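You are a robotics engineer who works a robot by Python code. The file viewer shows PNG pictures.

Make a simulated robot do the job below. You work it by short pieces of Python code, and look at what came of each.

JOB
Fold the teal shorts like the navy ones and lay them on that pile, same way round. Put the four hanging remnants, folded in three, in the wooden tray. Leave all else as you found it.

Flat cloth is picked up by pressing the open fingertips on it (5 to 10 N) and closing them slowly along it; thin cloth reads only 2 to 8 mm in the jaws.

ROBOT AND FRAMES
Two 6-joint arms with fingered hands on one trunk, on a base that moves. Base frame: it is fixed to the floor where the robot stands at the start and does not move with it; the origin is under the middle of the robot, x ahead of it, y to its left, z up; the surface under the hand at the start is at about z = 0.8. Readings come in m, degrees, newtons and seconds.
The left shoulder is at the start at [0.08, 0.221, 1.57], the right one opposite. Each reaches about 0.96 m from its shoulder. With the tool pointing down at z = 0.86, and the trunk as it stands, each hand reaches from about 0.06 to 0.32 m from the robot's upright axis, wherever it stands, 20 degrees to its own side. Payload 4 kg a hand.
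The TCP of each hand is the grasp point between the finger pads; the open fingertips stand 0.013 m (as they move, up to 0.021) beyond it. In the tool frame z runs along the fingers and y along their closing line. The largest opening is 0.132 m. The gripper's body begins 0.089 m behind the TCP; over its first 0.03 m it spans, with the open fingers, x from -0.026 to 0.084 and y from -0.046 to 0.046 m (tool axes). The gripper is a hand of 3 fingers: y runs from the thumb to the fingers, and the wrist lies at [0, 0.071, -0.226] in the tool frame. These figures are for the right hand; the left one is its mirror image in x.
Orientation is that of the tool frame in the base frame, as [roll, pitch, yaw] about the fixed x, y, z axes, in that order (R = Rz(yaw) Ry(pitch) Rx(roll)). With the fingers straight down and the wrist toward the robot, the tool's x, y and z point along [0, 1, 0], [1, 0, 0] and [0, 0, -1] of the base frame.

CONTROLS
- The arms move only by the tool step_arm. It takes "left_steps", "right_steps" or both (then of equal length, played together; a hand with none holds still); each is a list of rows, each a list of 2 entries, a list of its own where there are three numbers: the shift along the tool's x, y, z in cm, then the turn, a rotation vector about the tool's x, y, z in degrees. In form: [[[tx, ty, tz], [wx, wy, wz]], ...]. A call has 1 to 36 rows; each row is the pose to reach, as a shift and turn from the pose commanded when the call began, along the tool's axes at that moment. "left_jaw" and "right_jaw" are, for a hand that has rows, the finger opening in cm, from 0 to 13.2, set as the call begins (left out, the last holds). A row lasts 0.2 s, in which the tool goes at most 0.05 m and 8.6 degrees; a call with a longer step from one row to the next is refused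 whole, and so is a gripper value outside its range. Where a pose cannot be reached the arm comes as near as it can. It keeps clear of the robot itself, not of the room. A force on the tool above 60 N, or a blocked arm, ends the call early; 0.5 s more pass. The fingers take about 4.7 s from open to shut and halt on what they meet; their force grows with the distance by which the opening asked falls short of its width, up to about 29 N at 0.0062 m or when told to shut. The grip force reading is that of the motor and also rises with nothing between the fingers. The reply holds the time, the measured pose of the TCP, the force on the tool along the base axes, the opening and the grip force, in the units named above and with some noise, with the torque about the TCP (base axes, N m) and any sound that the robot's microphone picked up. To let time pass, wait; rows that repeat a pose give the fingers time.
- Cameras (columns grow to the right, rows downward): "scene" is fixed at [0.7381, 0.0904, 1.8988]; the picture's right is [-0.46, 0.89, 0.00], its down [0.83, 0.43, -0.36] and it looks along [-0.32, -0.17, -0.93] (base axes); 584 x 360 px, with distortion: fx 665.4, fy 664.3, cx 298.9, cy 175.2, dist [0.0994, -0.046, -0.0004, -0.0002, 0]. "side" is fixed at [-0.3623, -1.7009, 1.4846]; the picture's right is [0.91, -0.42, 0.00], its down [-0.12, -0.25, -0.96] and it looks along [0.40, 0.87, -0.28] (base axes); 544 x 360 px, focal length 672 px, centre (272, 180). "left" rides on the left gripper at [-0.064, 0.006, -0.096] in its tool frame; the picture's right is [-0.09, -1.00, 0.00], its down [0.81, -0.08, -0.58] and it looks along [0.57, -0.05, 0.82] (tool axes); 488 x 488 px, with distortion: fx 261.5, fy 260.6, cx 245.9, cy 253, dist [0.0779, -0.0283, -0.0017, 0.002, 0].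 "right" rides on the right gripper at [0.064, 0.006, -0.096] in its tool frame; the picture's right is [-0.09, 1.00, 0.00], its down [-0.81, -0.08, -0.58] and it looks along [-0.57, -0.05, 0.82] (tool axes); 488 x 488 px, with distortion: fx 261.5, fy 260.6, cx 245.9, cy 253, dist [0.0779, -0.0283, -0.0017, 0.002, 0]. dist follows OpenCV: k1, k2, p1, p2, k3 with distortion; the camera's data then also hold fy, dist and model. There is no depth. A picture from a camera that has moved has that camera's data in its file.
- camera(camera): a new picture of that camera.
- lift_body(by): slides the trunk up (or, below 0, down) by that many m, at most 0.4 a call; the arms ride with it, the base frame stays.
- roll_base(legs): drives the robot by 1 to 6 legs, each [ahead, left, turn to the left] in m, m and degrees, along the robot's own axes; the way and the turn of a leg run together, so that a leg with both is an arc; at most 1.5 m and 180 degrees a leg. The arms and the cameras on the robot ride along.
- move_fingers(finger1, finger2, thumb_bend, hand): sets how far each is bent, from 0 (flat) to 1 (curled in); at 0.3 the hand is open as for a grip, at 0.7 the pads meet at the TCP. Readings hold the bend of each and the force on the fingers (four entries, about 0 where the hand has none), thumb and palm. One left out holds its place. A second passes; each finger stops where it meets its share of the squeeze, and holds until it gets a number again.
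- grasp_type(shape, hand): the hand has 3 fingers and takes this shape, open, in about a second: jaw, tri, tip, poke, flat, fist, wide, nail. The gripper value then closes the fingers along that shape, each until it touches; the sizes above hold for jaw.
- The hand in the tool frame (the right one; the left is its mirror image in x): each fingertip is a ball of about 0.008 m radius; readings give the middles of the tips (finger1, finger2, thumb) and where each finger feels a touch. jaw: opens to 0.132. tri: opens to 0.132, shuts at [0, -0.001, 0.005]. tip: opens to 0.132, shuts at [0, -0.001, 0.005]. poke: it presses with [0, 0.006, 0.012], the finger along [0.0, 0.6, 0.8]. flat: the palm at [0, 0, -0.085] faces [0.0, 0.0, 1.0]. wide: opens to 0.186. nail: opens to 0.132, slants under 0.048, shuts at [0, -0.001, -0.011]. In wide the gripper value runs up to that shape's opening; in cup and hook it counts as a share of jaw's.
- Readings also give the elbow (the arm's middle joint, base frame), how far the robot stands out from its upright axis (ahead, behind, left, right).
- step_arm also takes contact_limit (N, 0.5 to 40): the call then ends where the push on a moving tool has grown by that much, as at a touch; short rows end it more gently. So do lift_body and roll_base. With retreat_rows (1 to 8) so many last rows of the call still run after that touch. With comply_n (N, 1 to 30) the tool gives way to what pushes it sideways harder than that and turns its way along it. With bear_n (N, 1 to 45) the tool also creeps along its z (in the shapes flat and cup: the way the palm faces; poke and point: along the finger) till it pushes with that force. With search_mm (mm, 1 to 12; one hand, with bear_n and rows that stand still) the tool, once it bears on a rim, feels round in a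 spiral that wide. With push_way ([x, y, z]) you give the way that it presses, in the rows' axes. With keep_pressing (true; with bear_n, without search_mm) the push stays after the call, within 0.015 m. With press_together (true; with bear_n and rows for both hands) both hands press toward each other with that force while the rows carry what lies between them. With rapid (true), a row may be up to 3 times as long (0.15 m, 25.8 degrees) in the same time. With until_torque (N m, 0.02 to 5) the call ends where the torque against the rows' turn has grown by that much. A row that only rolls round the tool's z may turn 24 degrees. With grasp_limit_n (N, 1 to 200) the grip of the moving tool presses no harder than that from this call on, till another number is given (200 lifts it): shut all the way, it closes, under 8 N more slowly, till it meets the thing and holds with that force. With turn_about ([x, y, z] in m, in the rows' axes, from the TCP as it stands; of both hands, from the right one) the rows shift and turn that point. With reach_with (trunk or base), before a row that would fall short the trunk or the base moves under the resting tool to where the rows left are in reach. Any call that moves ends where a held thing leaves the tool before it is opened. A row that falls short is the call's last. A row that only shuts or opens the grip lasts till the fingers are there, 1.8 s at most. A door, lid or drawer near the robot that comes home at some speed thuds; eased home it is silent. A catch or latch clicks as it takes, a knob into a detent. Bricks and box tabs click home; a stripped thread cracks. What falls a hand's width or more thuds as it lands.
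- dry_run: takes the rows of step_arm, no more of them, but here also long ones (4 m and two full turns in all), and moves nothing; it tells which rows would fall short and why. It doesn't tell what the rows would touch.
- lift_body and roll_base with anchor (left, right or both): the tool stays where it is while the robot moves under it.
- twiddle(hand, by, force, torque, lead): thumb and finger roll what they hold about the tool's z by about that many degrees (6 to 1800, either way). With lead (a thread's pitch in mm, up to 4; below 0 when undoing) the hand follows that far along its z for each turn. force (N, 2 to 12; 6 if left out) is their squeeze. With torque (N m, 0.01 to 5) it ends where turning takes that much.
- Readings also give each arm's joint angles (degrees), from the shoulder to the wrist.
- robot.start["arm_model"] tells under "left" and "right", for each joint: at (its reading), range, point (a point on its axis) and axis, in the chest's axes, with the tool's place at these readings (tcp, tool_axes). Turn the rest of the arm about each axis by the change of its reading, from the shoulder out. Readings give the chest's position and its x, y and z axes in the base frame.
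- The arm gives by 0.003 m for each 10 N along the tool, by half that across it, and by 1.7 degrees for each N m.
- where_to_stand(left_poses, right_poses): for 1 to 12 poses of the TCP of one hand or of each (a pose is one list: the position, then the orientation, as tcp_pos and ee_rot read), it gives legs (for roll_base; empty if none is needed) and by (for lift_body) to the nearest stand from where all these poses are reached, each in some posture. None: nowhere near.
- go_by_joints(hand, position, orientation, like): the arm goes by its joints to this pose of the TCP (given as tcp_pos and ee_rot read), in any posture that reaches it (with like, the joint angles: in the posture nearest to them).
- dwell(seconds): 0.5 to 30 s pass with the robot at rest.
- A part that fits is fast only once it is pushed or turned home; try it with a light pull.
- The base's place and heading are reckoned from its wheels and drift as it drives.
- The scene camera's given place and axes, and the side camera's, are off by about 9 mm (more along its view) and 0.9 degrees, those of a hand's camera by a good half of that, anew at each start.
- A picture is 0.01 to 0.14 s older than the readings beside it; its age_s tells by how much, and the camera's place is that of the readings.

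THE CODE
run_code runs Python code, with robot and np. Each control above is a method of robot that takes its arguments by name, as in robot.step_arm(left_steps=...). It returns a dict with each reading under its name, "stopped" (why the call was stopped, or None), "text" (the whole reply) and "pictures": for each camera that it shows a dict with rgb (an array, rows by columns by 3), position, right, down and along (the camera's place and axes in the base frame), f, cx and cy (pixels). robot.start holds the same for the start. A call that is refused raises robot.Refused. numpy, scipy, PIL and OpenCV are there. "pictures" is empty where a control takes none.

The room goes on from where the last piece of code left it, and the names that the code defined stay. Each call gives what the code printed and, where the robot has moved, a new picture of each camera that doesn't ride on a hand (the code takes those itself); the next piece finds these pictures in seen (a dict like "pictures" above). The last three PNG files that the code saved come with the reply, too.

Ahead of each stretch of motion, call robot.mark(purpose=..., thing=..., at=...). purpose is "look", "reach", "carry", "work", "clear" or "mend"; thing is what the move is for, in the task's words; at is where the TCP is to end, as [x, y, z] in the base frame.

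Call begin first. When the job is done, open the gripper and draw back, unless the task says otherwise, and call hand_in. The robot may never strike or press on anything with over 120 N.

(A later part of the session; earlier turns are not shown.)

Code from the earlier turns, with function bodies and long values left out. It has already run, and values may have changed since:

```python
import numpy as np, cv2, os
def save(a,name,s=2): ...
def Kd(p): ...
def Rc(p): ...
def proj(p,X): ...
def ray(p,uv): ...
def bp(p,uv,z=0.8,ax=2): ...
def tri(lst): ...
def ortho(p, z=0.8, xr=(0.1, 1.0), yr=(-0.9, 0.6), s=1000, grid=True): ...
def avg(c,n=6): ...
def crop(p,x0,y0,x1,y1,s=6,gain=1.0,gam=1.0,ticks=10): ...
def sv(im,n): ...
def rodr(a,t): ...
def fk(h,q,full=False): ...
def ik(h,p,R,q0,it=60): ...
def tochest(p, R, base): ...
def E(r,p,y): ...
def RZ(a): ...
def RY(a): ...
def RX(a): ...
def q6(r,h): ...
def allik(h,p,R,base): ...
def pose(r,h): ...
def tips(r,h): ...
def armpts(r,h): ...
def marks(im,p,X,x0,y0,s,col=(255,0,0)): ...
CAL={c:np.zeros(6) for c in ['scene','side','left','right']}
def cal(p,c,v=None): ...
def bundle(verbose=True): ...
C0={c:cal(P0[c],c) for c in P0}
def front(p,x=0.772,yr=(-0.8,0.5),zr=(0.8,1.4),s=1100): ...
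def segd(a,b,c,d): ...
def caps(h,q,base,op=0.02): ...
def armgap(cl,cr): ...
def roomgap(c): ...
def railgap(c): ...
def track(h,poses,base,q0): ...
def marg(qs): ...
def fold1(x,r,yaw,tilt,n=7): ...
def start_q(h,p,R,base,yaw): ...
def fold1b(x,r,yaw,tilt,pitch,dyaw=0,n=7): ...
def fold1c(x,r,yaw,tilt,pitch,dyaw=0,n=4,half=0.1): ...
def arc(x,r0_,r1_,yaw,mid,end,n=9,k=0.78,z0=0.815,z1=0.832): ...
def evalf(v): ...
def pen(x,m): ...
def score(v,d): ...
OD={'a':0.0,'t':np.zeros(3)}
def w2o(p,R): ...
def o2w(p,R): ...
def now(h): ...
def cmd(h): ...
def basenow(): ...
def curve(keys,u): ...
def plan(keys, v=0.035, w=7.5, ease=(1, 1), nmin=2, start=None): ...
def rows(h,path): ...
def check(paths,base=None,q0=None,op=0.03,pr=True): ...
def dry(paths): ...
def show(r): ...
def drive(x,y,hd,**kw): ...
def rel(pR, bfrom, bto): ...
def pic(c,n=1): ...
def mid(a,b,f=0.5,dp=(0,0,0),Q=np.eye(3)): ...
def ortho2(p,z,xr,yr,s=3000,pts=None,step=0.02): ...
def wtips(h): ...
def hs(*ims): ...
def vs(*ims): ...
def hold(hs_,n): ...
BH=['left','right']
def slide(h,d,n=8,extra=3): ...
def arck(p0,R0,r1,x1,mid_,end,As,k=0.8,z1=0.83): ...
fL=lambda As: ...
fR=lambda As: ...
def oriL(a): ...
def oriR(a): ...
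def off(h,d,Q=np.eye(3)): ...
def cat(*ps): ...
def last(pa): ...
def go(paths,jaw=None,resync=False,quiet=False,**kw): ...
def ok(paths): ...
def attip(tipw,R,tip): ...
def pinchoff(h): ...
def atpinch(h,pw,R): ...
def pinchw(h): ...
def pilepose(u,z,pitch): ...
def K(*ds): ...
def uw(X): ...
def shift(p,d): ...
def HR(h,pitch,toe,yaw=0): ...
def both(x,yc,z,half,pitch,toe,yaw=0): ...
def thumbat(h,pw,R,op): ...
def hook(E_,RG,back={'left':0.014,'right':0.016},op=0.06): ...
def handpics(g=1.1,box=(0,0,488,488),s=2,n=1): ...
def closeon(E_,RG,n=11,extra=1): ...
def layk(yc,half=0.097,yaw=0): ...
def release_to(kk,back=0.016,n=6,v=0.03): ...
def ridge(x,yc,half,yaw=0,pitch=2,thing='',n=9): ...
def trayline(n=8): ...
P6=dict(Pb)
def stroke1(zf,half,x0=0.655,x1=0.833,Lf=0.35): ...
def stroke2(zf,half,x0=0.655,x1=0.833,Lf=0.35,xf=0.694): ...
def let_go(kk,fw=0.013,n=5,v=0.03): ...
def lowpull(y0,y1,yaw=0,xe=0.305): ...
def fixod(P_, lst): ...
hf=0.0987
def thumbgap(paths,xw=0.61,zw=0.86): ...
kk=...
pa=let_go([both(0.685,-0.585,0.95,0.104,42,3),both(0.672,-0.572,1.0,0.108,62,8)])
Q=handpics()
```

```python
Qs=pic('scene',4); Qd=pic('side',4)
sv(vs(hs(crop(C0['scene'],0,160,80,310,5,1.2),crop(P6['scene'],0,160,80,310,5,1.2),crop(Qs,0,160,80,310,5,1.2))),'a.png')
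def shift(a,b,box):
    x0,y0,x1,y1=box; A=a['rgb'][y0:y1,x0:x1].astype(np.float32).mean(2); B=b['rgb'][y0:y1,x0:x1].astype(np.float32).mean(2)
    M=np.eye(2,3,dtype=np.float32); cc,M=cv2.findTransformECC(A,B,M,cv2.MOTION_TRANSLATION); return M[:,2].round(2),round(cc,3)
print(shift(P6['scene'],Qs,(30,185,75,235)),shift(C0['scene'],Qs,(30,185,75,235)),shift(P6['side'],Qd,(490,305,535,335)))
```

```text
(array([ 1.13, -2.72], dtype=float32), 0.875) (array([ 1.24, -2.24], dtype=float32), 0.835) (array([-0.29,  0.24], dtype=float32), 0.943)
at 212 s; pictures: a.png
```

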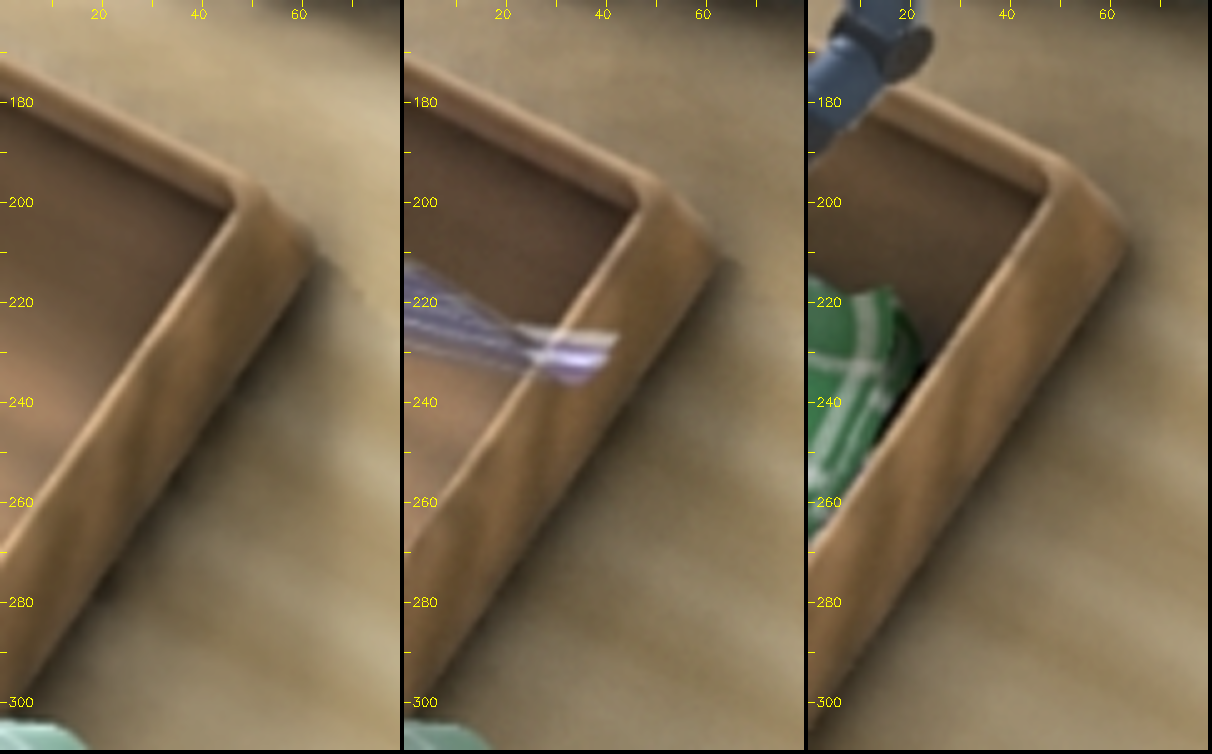

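```python
yc=-0.026
b0=basenow(); B=(-0.008,-0.02,0.0,b0[3])
s={h:rel(cmd(h),b0,B) for h in BH}
p1=plan(K(both(0.665,yc,1.045,0.112,118,28)),start=s,w=6.5); Q1=check(p1,base=B,op=0.06)
RG={h:HR(h,118,28) for h in BH}; EP={'left':np.array([0.778,0.064,1.058]),'right':np.array([0.772,-0.114,1.06])}
p2=plan(hook(EP,RG),v=0.018,start=last(p1)); Q2=check(p2,base=B,q0={h:Q1[h][-1] for h in BH},op=0.06)
p3=plan(lowpull(yc,yc,0,xe=0.335),start=last(p2),v=0.028); Q3=check(p3,base=B,q0={h:Q2[h][-1] for h in BH},op=0.0)
robot.mark(purpose='reach',thing='yellow remnant',at=[0.665,yc+0.112,1.045])
drive(B[0],B[1],0)
p1=plan(K(both(0.665,yc,1.045,0.112,118,28)),w=6.5); assert ok(p1)
go(p1,jaw=6)
Q=handpics()
im=crop(Q['scene'],60,220,340,360,5,1.1); marks(im,Q['scene'],np.vstack([wtips('left'),wtips('right')]),60,220,5); sv(im,'b.png')
im=crop(Q['side'],310,90,430,180,10,1.3); marks(im,Q['side'],np.vstack([wtips('left'),wtips('right')]),310,90,10); sv(im,'c.png')
print(proj(Q['scene'],np.vstack([wtips('left'),wtips('right')])).round(1))
```

```text
left n 11 err 0.0001 margin 38 |q5|min 23 elbow min 65 max dq 27 end [-1.0, 6.0, 65.0, 100.0, -27.0, -108.0]
right n 11 err 0.0001 margin 39 |q5|min 26 elbow min 65 max dq 23 end [1.0, 6.0, 65.0, 99.0, -29.0, -107.0]
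armgap 0.065 room 0.138 rail 0.068
left n 10 err 0.0001 margin 42 |q5|min 25 elbow min 44 max dq 7 end [-2.0, 22.0, 53.0, 94.0, -25.0, -100.0]
right n 10 err 0.0002 margin 45 |q5|min 26 elbow min 47 max dq 6 end [-1.0, 21.0, 55.0, 92.0, -26.0, -98.0]
armgap 0.126 room 0.140 rail -0.020
left n 21 err 0.0001 margin 36 |q5|min 23 elbow min 55 max dq 14 end [-37.0, -27.0, 103.0, -3.0, -71.0, 30.0]
right n 21 err 0.0001 margin 35 |q5|min 25 elbow min 57 max dq 13 end [-34.0, -28.0, 104.0, -3.0, -71.0, 27.0]
armgap 0.032 room 0.074 rail -0.020
t 215.5 stopped None base [-0.0247, -0.0394, -0.2] chest z 1.5152
  left [0.5648, 0.0579, 1.0007] [117.9, -0.1, 82.2] F [3.8, 1.7, 0.1] w 0.0356 gf 0.1 ff [0.1, 0.0, 0.0, 0.1, 0.0, 0.0] tips [[-0.0124, 0.0259, 0.0039], [0.012, 0.0259, 0.0054], [-0.0001, -0.0276, 0.0041]] q [-20.0, -5.0, 106.0, -5.0, -80.0, 12.0]
  right [0.5644, -0.1588, 1.0] [118.1, 0.0, 98.0] F [-4.0, 0.2, 1.9] w 0.0365 gf 0.1 ff [0.1, 0.0, 0.0, 0.0, 0.1, 0.0] tips [[0.0118, 0.0258, 0.0047], [-0.0124, 0.0255, 0.0053], [-0.0003, -0.0274, 0.0036]] q [-11.0, -7.0, 108.0, -1.0, -80.0, 2.0]
t 218.3 stopped None base [-0.0247, -0.0394, -0.2] chest z 1.5152
  left [0.6654, 0.085, 1.045] [62.0, 0.0, 62.1] F [2.1, 2.5, -3.1] w 0.0596 gf 0.0 ff [0.1, 0.0, 0.0, 0.0, 0.0, 0.0] tips [[-0.012, 0.0382, 0.0048], [0.0116, 0.0371, 0.0052], [-0.0001, -0.039, 0.0037]] q [-0.0, 6.0, 66.0, 100.0, -27.0, -107.0]
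  right [0.6654, -0.1386, 1.0443] [62.1, -0.2, 117.9] F [-5.8, 2.4, 1.7] w 0.0596 gf 0.0 ff [0.0, 0.1, 0.0, 0.0, 0.0, 0.0] tips [[0.0119, 0.0378, 0.0055], [-0.0123, 0.038, 0.0047], [0.0, -0.039, 0.0035]] q [0.0, 6.0, 66.0, 99.0, -28.0, -106.0]
   ["left joints allow a turn about the tool's z of: [10.0, -80.0]", "right joints allow a turn about the tool's z of: [70.0, -10.0]"]
[[329.4 355.3]
 [340.7 373. ]
 [310.3 386. ]
 [173.2 274.8]
 [153.6 274.6]
 [172.1 312.2]]
at 218 s; pictures: scene, side, a.png, b.png, c.png
```

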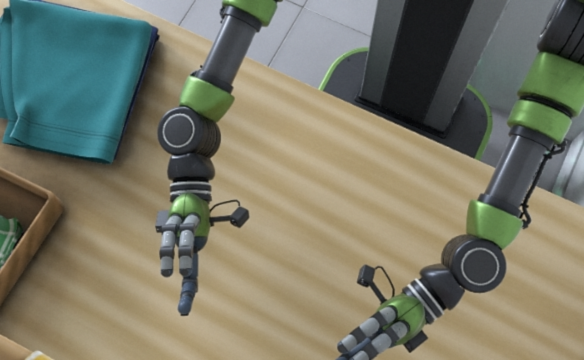

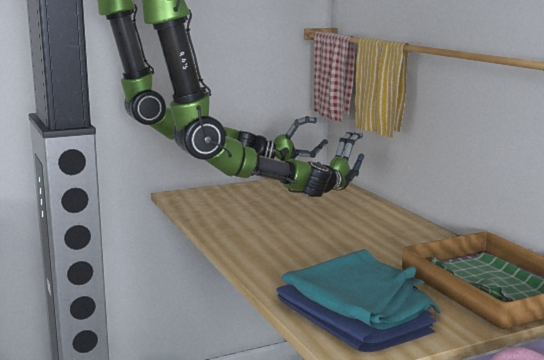

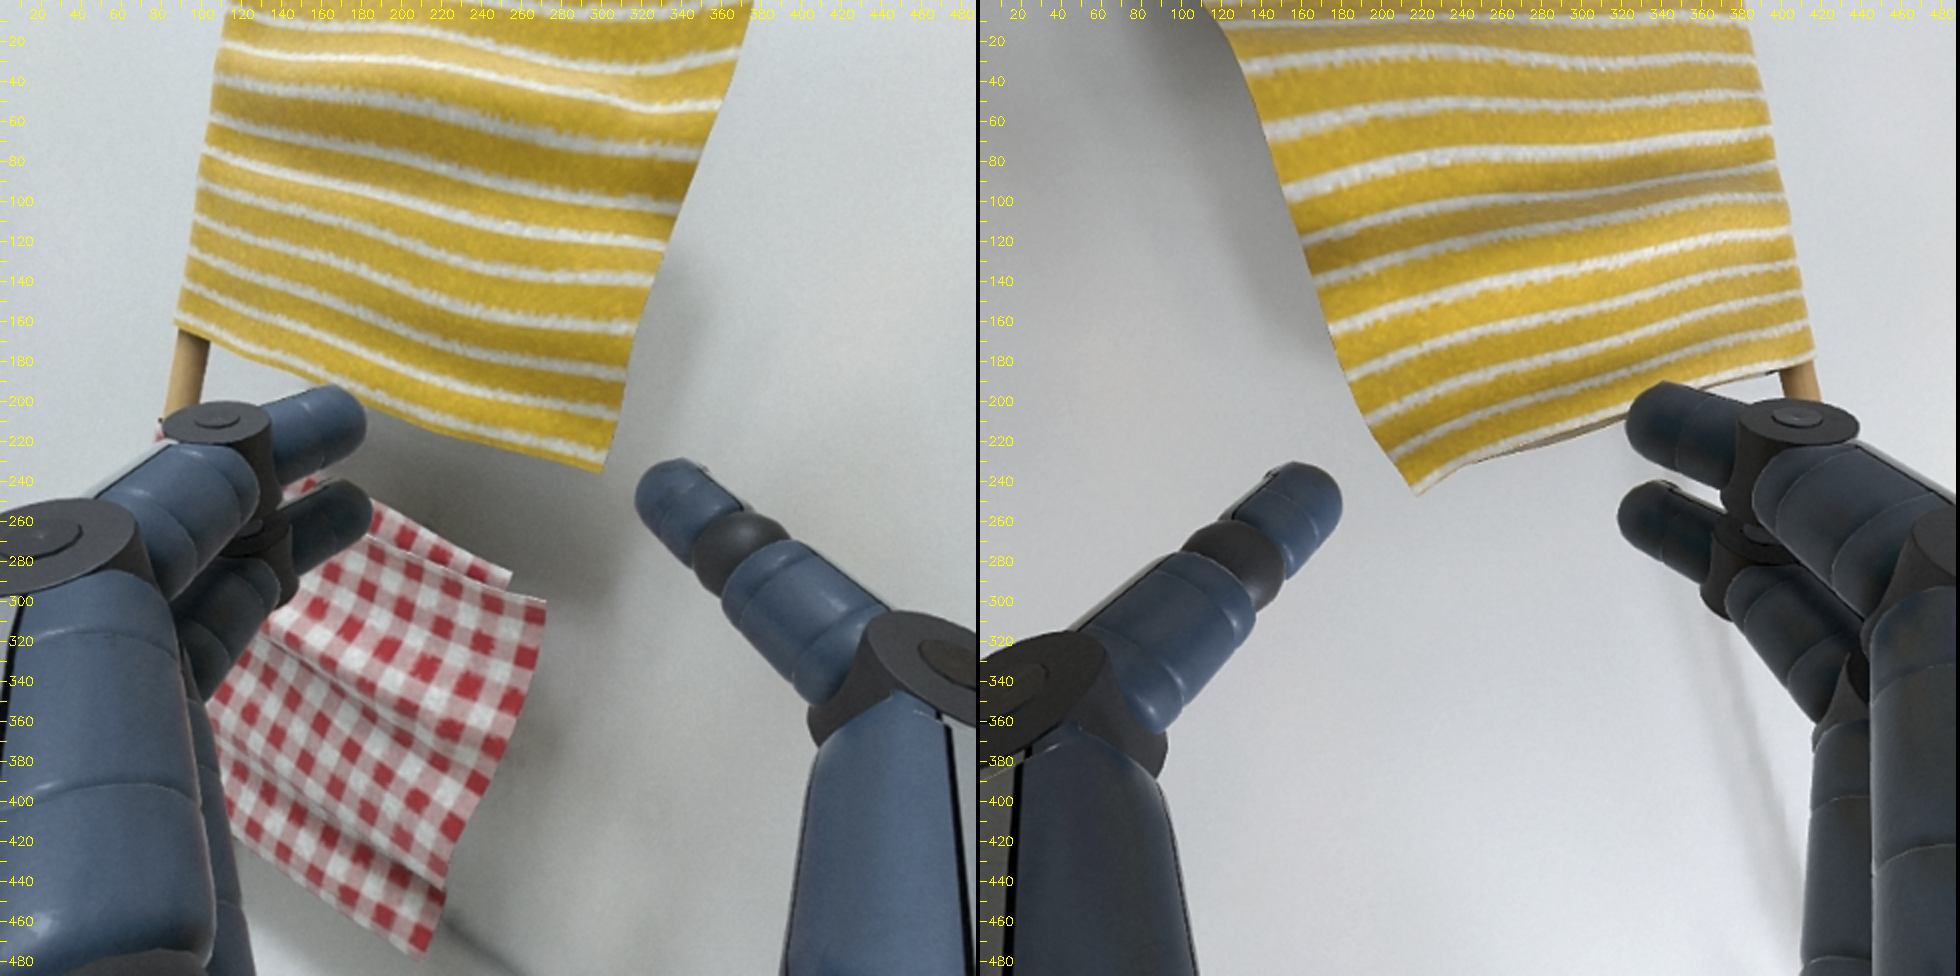

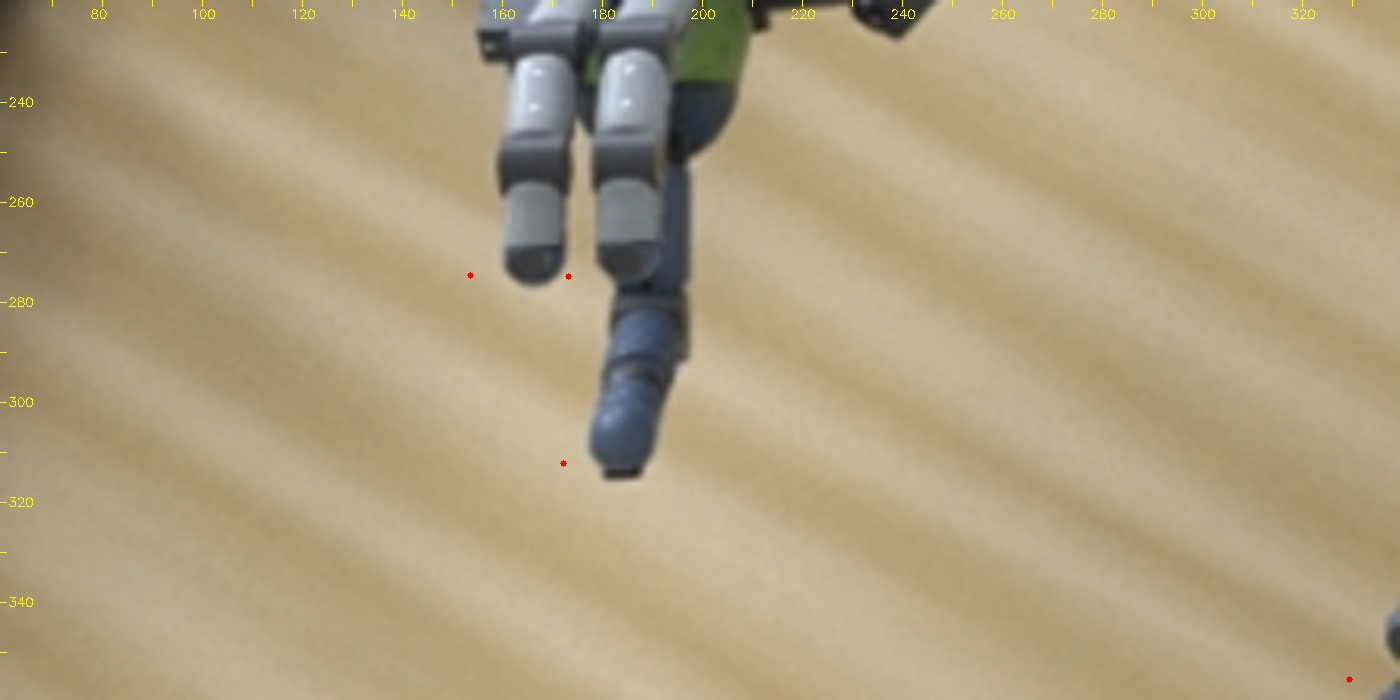

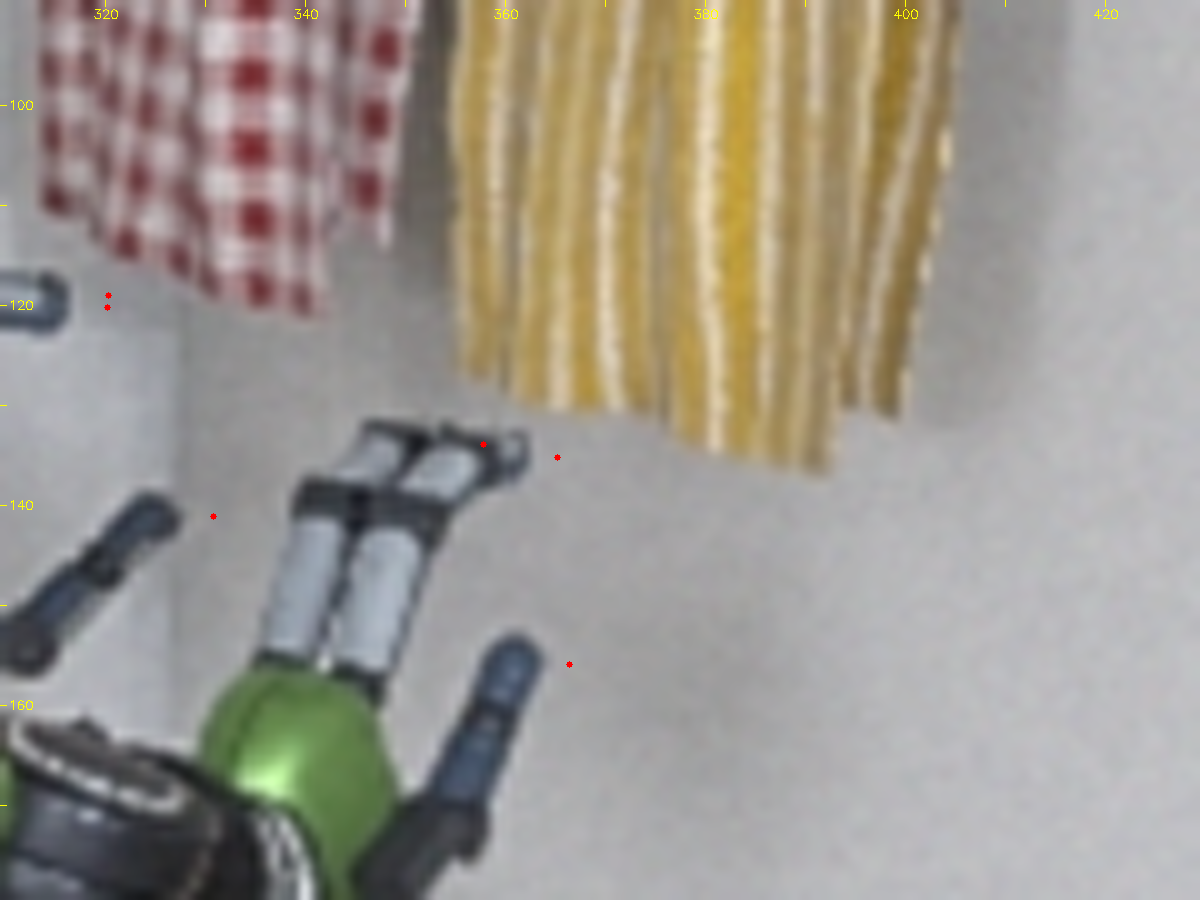

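```python
Qs=pic('scene',4)
sv(hs(crop(Qs,320,310,390,360,12,1.1),crop(Qs,150,260,210,320,10,1.1)),'a.png')
for h,i,uv in [('right',0,(185,270)),('right',1,(166.3,270.3)),('right',2,(184,307)),('left',0,(343,348))]:
    t=wtips(h)[i]; print(h,i,(bp(Qs,[uv],t[2])[0]-t).round(4))
```

```text
right 0 [-0.0117  0.0099  0.    ]
right 1 [-0.0117  0.0111  0.    ]
right 2 [-0.0128  0.0104  0.    ]
left 0 [-0.0149  0.0107  0.    ]
at 218 s; pictures: a.png
```

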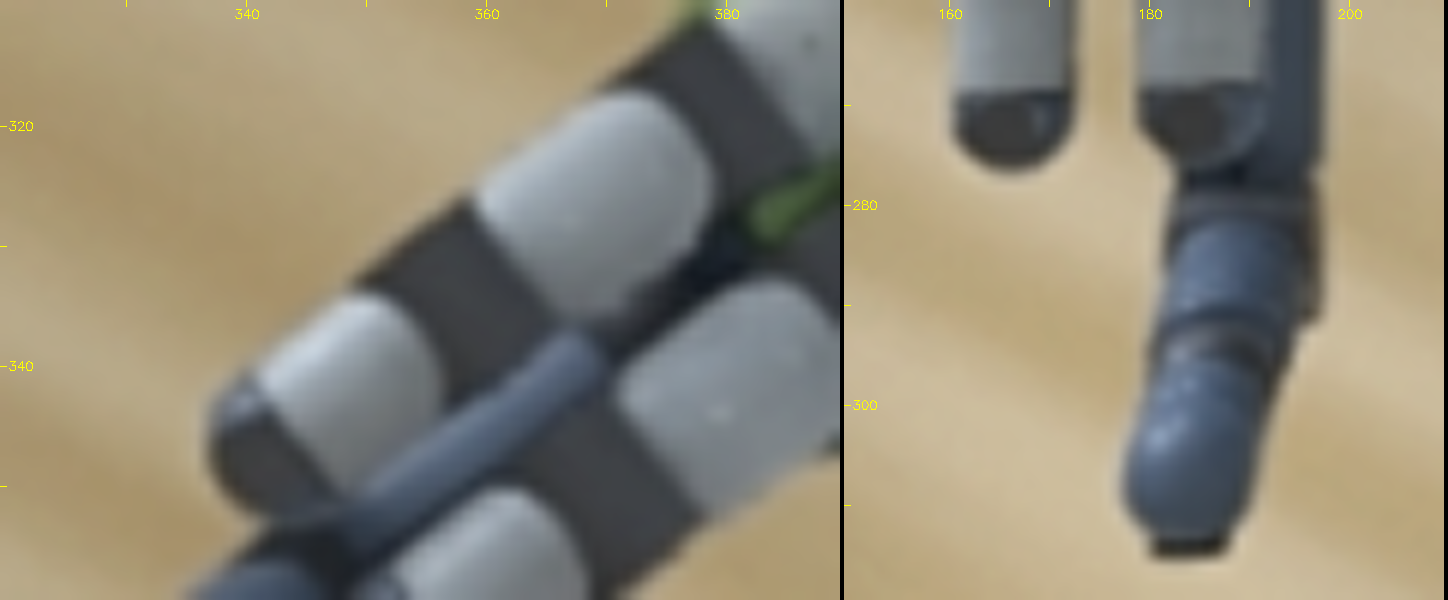

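```python
def fixod2(P_,lst,da=0.0):
    tg=[];od=[]
    for h,i,uv in lst:
        t=wtips(h)[i]; tg.append(bp(P_['scene'],[uv],t[2])[0]); od.append(w2o(t,np.eye(3))[0])
    tg=np.array(tg);od=np.array(od)
    OD['a']+=da; OD['t']=(tg-od@RZ(OD['a']).T).mean(0); OD['t'][2]=0
    print(OD,(tg-od@RZ(OD['a']).T-OD['t']).round(4).tolist())
fixod2({'scene':Qs},[('right',0,(185,270)),('right',1,(166.3,270.5)),('right',2,(184,307)),('left',0,(343,346.8)),('left',0,(343,346.8))],0.9)
Q={c:pic(c,2) for c in CAL}
print(proj(Q['side'],np.vstack([wtips('left'),wtips('right')])).round(1).tolist())
print('L',tri([(Q['left'],(300.5,235.5)),(Q['side'],(355,127))]))
print('R',tri([(Q['right'],(218.5,247.5)),(Q['side'],(392.7,137))]))
# hem points on stripe ends, seen by both hand cameras
Ls=[(303,228),(309,208),(312,186),(316,163),(326,139),(333,122),(341,104),(348,77),(360,51),(369,27)]
Rs=[(216,243),(205,228),(193,212),(183,190),(173,166),(165,140),(160,122),(151,97),(143,67),(131,34)]
for k in range(3,10):
    print(k,[(j,)+tuple(np.round(tri([(Q['left'],Ls[k]),(Q['right'],Rs[j])])[0],3))+(tri([(Q['left'],Ls[k]),(Q['right'],Rs[j])])[1][0],) for j in [12-k] if j<10])
for h,uvs in [('left',Ls[:4]),('right',Rs[:4])]:
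    print(h,bp(Q[h],uvs,1.058).round(3).tolist())
print('back',bp(Q['side'],[(399.5,131.5)],-0.136,1).round(3), basenow())
print('red',tri([(Q['left'],(272,300)),(Q['side'],(342,121.5))]),tri([(Q['left'],(222,480)),(Q['side'],(313.5,110.5))]),tri([(Q['left'],(255,285)),(Q['side'],(348.5,114))]))
```

```text
{'a': 0.9, 't': array([0.00242222, 0.01170737, 0.        ])} [[0.0006, -0.0003, 0.0], [0.0005, 0.0009, 0.0], [-0.0003, -0.0004, 0.0], [-0.0004, -0.0001, 0.0], [-0.0004, -0.0001, 0.0]]
[[314.2, 120.1], [314.2, 118.9], [324.8, 141.0], [352.2, 133.6], [359.6, 134.9], [360.7, 155.5]]
L (array([0.78111264, 0.09071849, 1.04722679]), [0.001, 0.001])
R (array([ 0.76783976, -0.13446696,  1.06037658]), [0.0001, 0.0001])
3 [(9, np.float64(0.766), np.float64(0.031), np.float64(1.052), 0.0018)]
4 [(8, np.float64(0.769), np.float64(0.011), np.float64(1.052), 0.0011)]
5 [(7, np.float64(0.778), np.float64(-0.005), np.float64(1.053), 0.0016)]
6 [(6, np.float64(0.784), np.float64(-0.022), np.float64(1.053), 0.001)]
7 [(5, np.float64(0.777), np.float64(-0.038), np.float64(1.052), 0.0025)]
8 [(4, np.float64(0.78), np.float64(-0.059), np.float64(1.051), 0.002)]
9 [(3, np.float64(0.785), np.float64(-0.078), np.float64(1.053), 0.0013)]
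left [[0.835, 0.085, 1.058], [0.829, 0.063, 1.058], [0.805, 0.044, 1.058], [0.787, 0.026, 1.058]]
right [[0.762, -0.13, 1.058], [0.782, -0.115, 1.058], [0.808, -0.097, 1.058], [0.818, -0.073, 1.058]]
back [[ 0.79  -0.136  1.075]] (np.float64(-0.02165586370765656), np.float64(-0.028075738645061323), 0.7, 1.5152)
red (array([0.77241231, 0.1557938 , 1.05243126]), [0.0006, 0.0006]) (array([0.79188759, 0.37815742, 1.0481197 ]), [0.0047, 0.0047]) (array([0.79469317, 0.15468863, 1.07725666]), [0.001, 0.001])
at 218 s; pictures: none, as the robot has not moved
```

```python
print(bp(Q['left'],Ls[:4],1.049).round(3).tolist(),bp(Q['right'],Rs[:4],1.056).round(3).tolist())
im=crop(P6['left'],160,300,360,480,5,1.2); marks(im,P6['left'],[(0.768,-0.134,1.060),(0.79,-0.136,1.075)],160,300,5)
im2=crop(Q['side'],350,100,410,145,18,1.3)
sv(hs(im,im2),'a.png')
print(Q['left']['position'],Q['right']['position'])
```

```text
[[0.785, 0.084, 1.049], [0.779, 0.066, 1.049], [0.759, 0.05, 1.049], [0.744, 0.036, 1.049]] [[0.754, -0.129, 1.056], [0.773, -0.115, 1.056], [0.798, -0.098, 1.056], [0.808, -0.075, 1.056]]
[0.5403333  0.07979407 1.00558167] [ 0.55065219 -0.11490676  1.00398525]
at 218 s; pictures: none, as the robot has not moved
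```

```python
im=crop(P6['left'],160,300,360,480,4,1.2); marks(im,P6['left'],[(0.768,-0.134,1.060),(0.79,-0.136,1.075)],160,300,4)
im2=crop(Q['side'],350,100,410,145,16,1.3)
sv(hs(im,im2),'a.png')
```

```text
at 218 s; pictures: a.png
```

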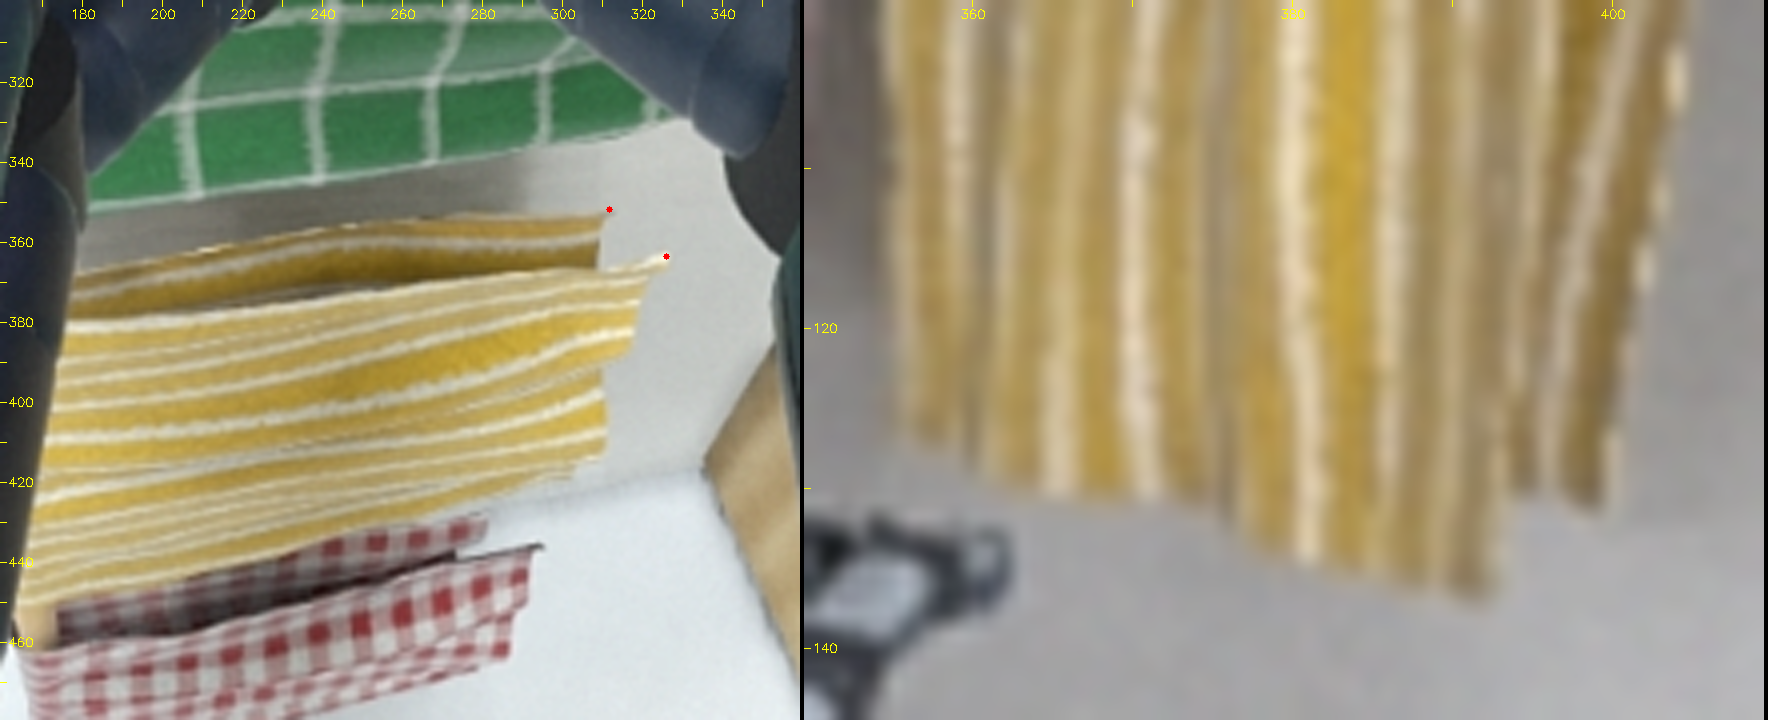

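```python
print(tri([(Q['right'],(205,228)),(Q['side'],(389.5,136))]),tri([(Q['left'],(309,208)),(Q['side'],(359.5,128.5))]))
RG={h:HR(h,118,28) for h in BH}; EP={'left':np.array([0.780,0.068,1.049]),'right':np.array([0.776,-0.113,1.0565])}
def hook2(E_,RG,back,up,op=0.06):
    return {h:[thumbat(h,E_[h]+d,RG[h],op) for d in np.array([[-0.03,0,-0.026],[back[h]-0.003,0,-0.021],[back[h],0,-0.005],[back[h],0,up[h]]])] for h in BH}
p2=plan(hook2(EP,RG,{'left':0.015,'right':0.016},{'left':0.009,'right':0.007}),v=0.018); check(p2,op=0.06); assert ok(p2)
robot.mark(purpose='reach',thing='yellow remnant',at=last(p2)['left'][0].round(3).tolist())
go(p2)
Q=handpics()
sv(crop(Q['side'],320,90,440,180,10,1.3),'c.png')
```

```text
(array([ 0.77150293, -0.11453566,  1.05731085]), [0.0018, 0.0018]) (array([0.78157701, 0.06507749, 1.04780532]), [0.0017, 0.0017])
left n 11 err 0.0002 margin 27 |q5|min 27 elbow min 29 max dq 9 end [-1.0, 28.0, 42.0, 103.0, -27.0, -111.0]
right n 11 err 0.0002 margin 36 |q5|min 26 elbow min 38 max dq 7 end [-1.0, 25.0, 47.0, 99.0, -26.0, -106.0]
armgap 0.129 room 0.139 rail -0.020
t 221.8 stopped None base [-0.0247, -0.0394, -0.2] chest z 1.5152
  left [0.7764, 0.0762, 1.0902] [62.1, 0.0, 61.1] F [2.1, 2.4, -3.2] w 0.0596 gf 0.1 ff [0.0, 0.0, 0.0, 0.1, 0.0, 0.0] tips [[-0.012, 0.0382, 0.0048], [0.0116, 0.0371, 0.0052], [-0.0001, -0.039, 0.0037]] q [-2.0, 27.0, 44.0, 103.0, -26.0, -110.0]
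  right [0.7731, -0.1242, 1.0953] [62.1, 0.1, 117.1] F [-5.9, 2.7, 2.4] w 0.0596 gf 0.0 ff [0.0, 0.1, 0.0, 0.0, 0.1, 0.0] tips [[0.0119, 0.0378, 0.0055], [-0.0123, 0.038, 0.0047], [0.0, -0.039, 0.0035]] q [-0.0, 24.0, 49.0, 97.0, -26.0, -104.0]
   ["left joints allow a turn about the tool's z of: [10.0, -30.0]", "right joints allow a turn about the tool's z of: [40.0, -10.0]"]
at 222 s; pictures: scene, side, a.png, c.png
```

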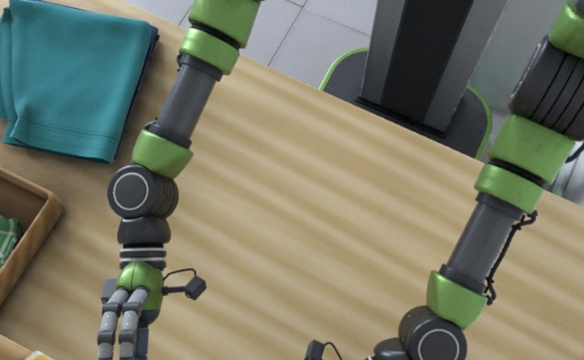

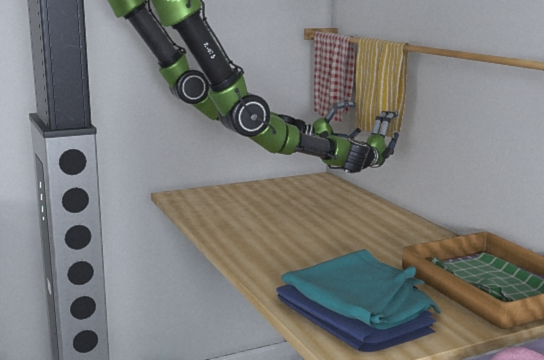

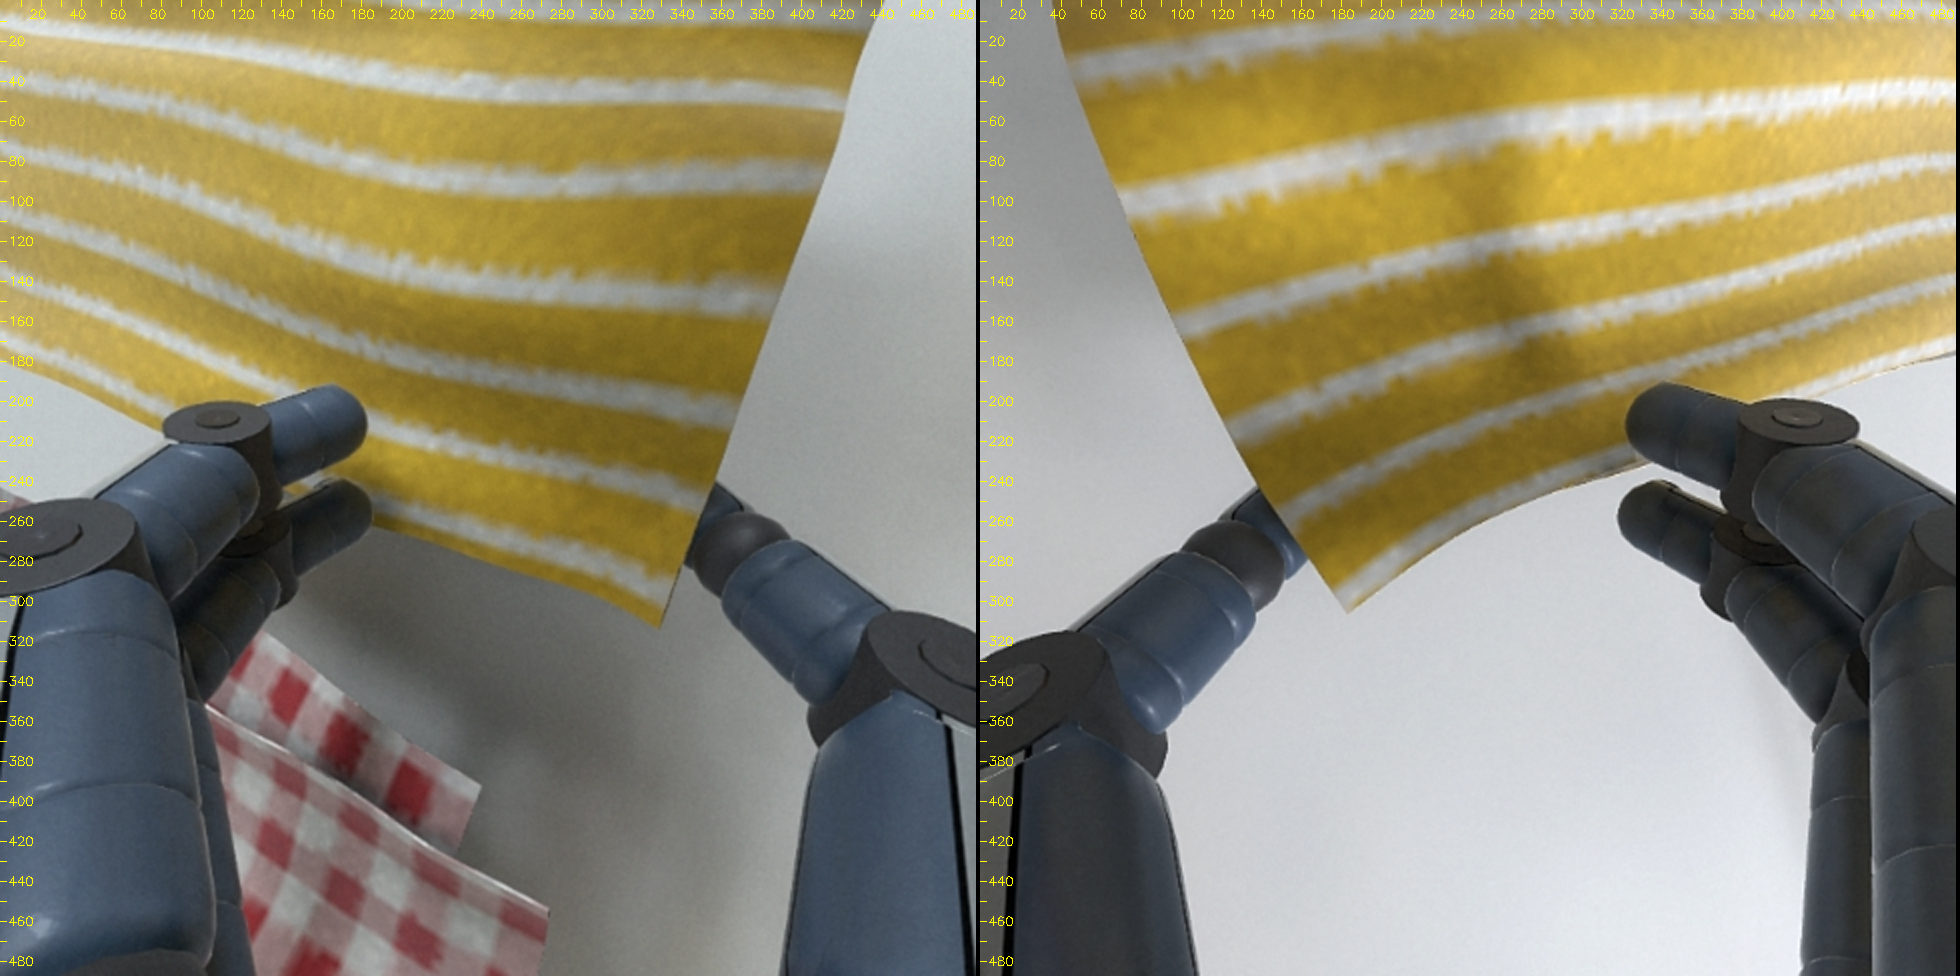

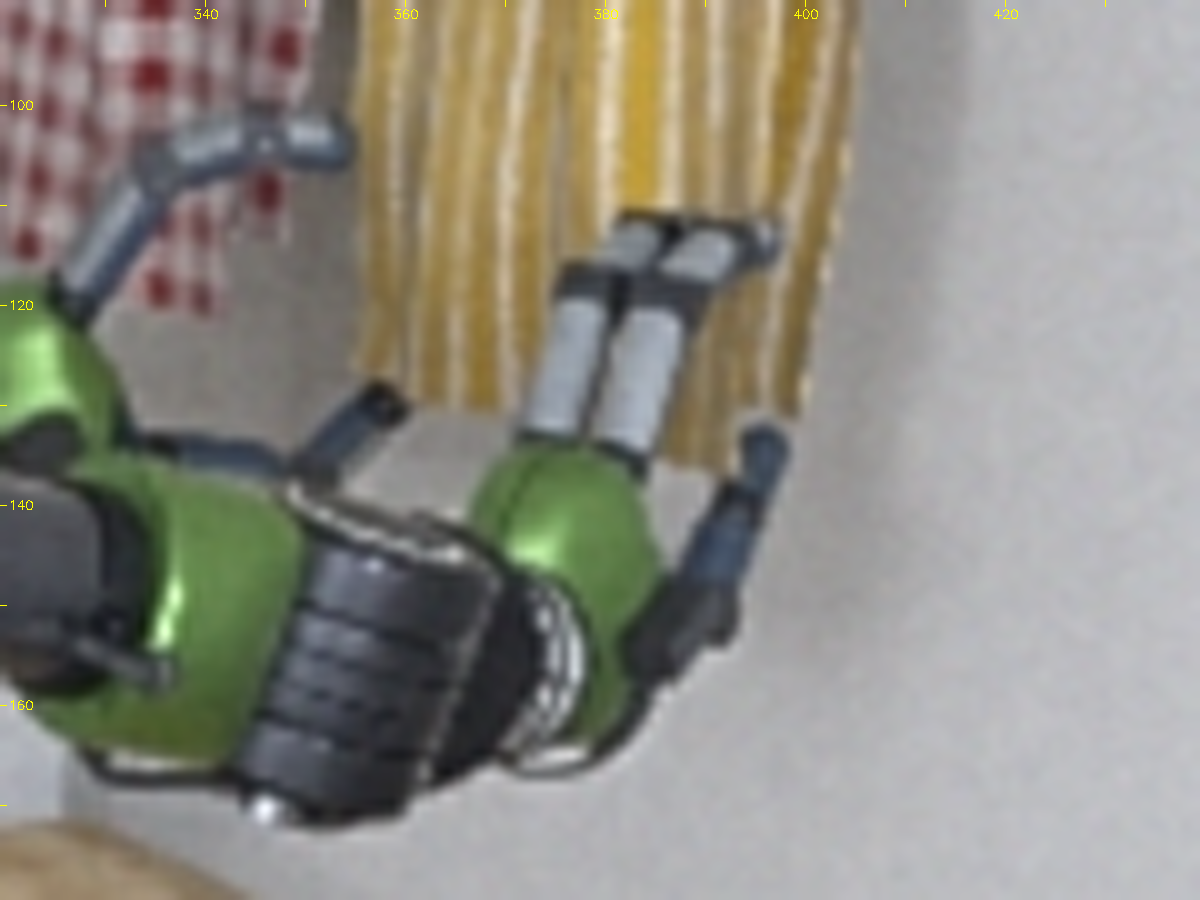

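```python
def closeon2(E_,RG,d,n=11,extra=1):
    out={}
    for h in BH:
        p0,_=cmd(h); p1,R=thumbat(h,E_[h]+d[h],RG[h],0.0)
        out[h]=[(p0+(p1-p0)*min(1,(i+1)/n),R) for i in range(n+extra)]
    return out
pa=closeon2(EP,RG,{'left':[0.001,0,0.016],'right':[-0.003,0.001,0.017]}); check(pa,op=0.0); assert ok(pa)
robot.mark(purpose='reach',thing='yellow remnant',at=last(pa)['left'][0].round(3).tolist())
go(pa,jaw=0)
Q=handpics()
sv(crop(Q['side'],320,90,440,180,10,1.3),'c.png')
```

```text
left n 12 err 0.0001 margin 31 |q5|min 27 elbow min 33 max dq 1 end [-2.0, 30.0, 33.0, 114.0, -29.0, -123.0]
right n 12 err 0.0001 margin 42 |q5|min 26 elbow min 44 max dq 1 end [-2.0, 25.0, 44.0, 106.0, -26.0, -113.0]
armgap 0.116 room 0.146 rail -0.020
t 224.7 stopped None base [-0.0247, -0.0395, -0.2] chest z 1.5152
  left [0.7749, 0.069, 1.0709] [62.1, 0.0, 61.1] F [2.2, 2.4, -2.5] w 0.0 gf 29.3 ff [0.0, 0.0, 0.0, 0.0, 0.0, 0.0] tips [[-0.0117, 0.0053, 0.0059], [0.0116, 0.0034, 0.0047], [0.0002, -0.0054, 0.0052]] q [-3.0, 30.0, 35.0, 114.0, -28.0, -122.0]
  right [0.7665, -0.1165, 1.0793] [62.1, 0.1, 117.1] F [-5.2, 2.0, 2.9] w 0.0 gf 29.2 ff [0.0, 0.0, 0.0, 0.0, 0.0, 0.0] tips [[0.0124, 0.0048, 0.0058], [-0.0124, -0.0003, 0.0038], [-0.0003, -0.0026, 0.0036]] q [-1.0, 25.0, 45.0, 104.0, -26.0, -111.0]
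   ["left joints allow a turn about the tool's z of: [10.0, -20.0]", "right joints allow a turn about the tool's z of: [30.0, -10.0]"]
at 225 s; pictures: scene, side, a.png, c.png
```

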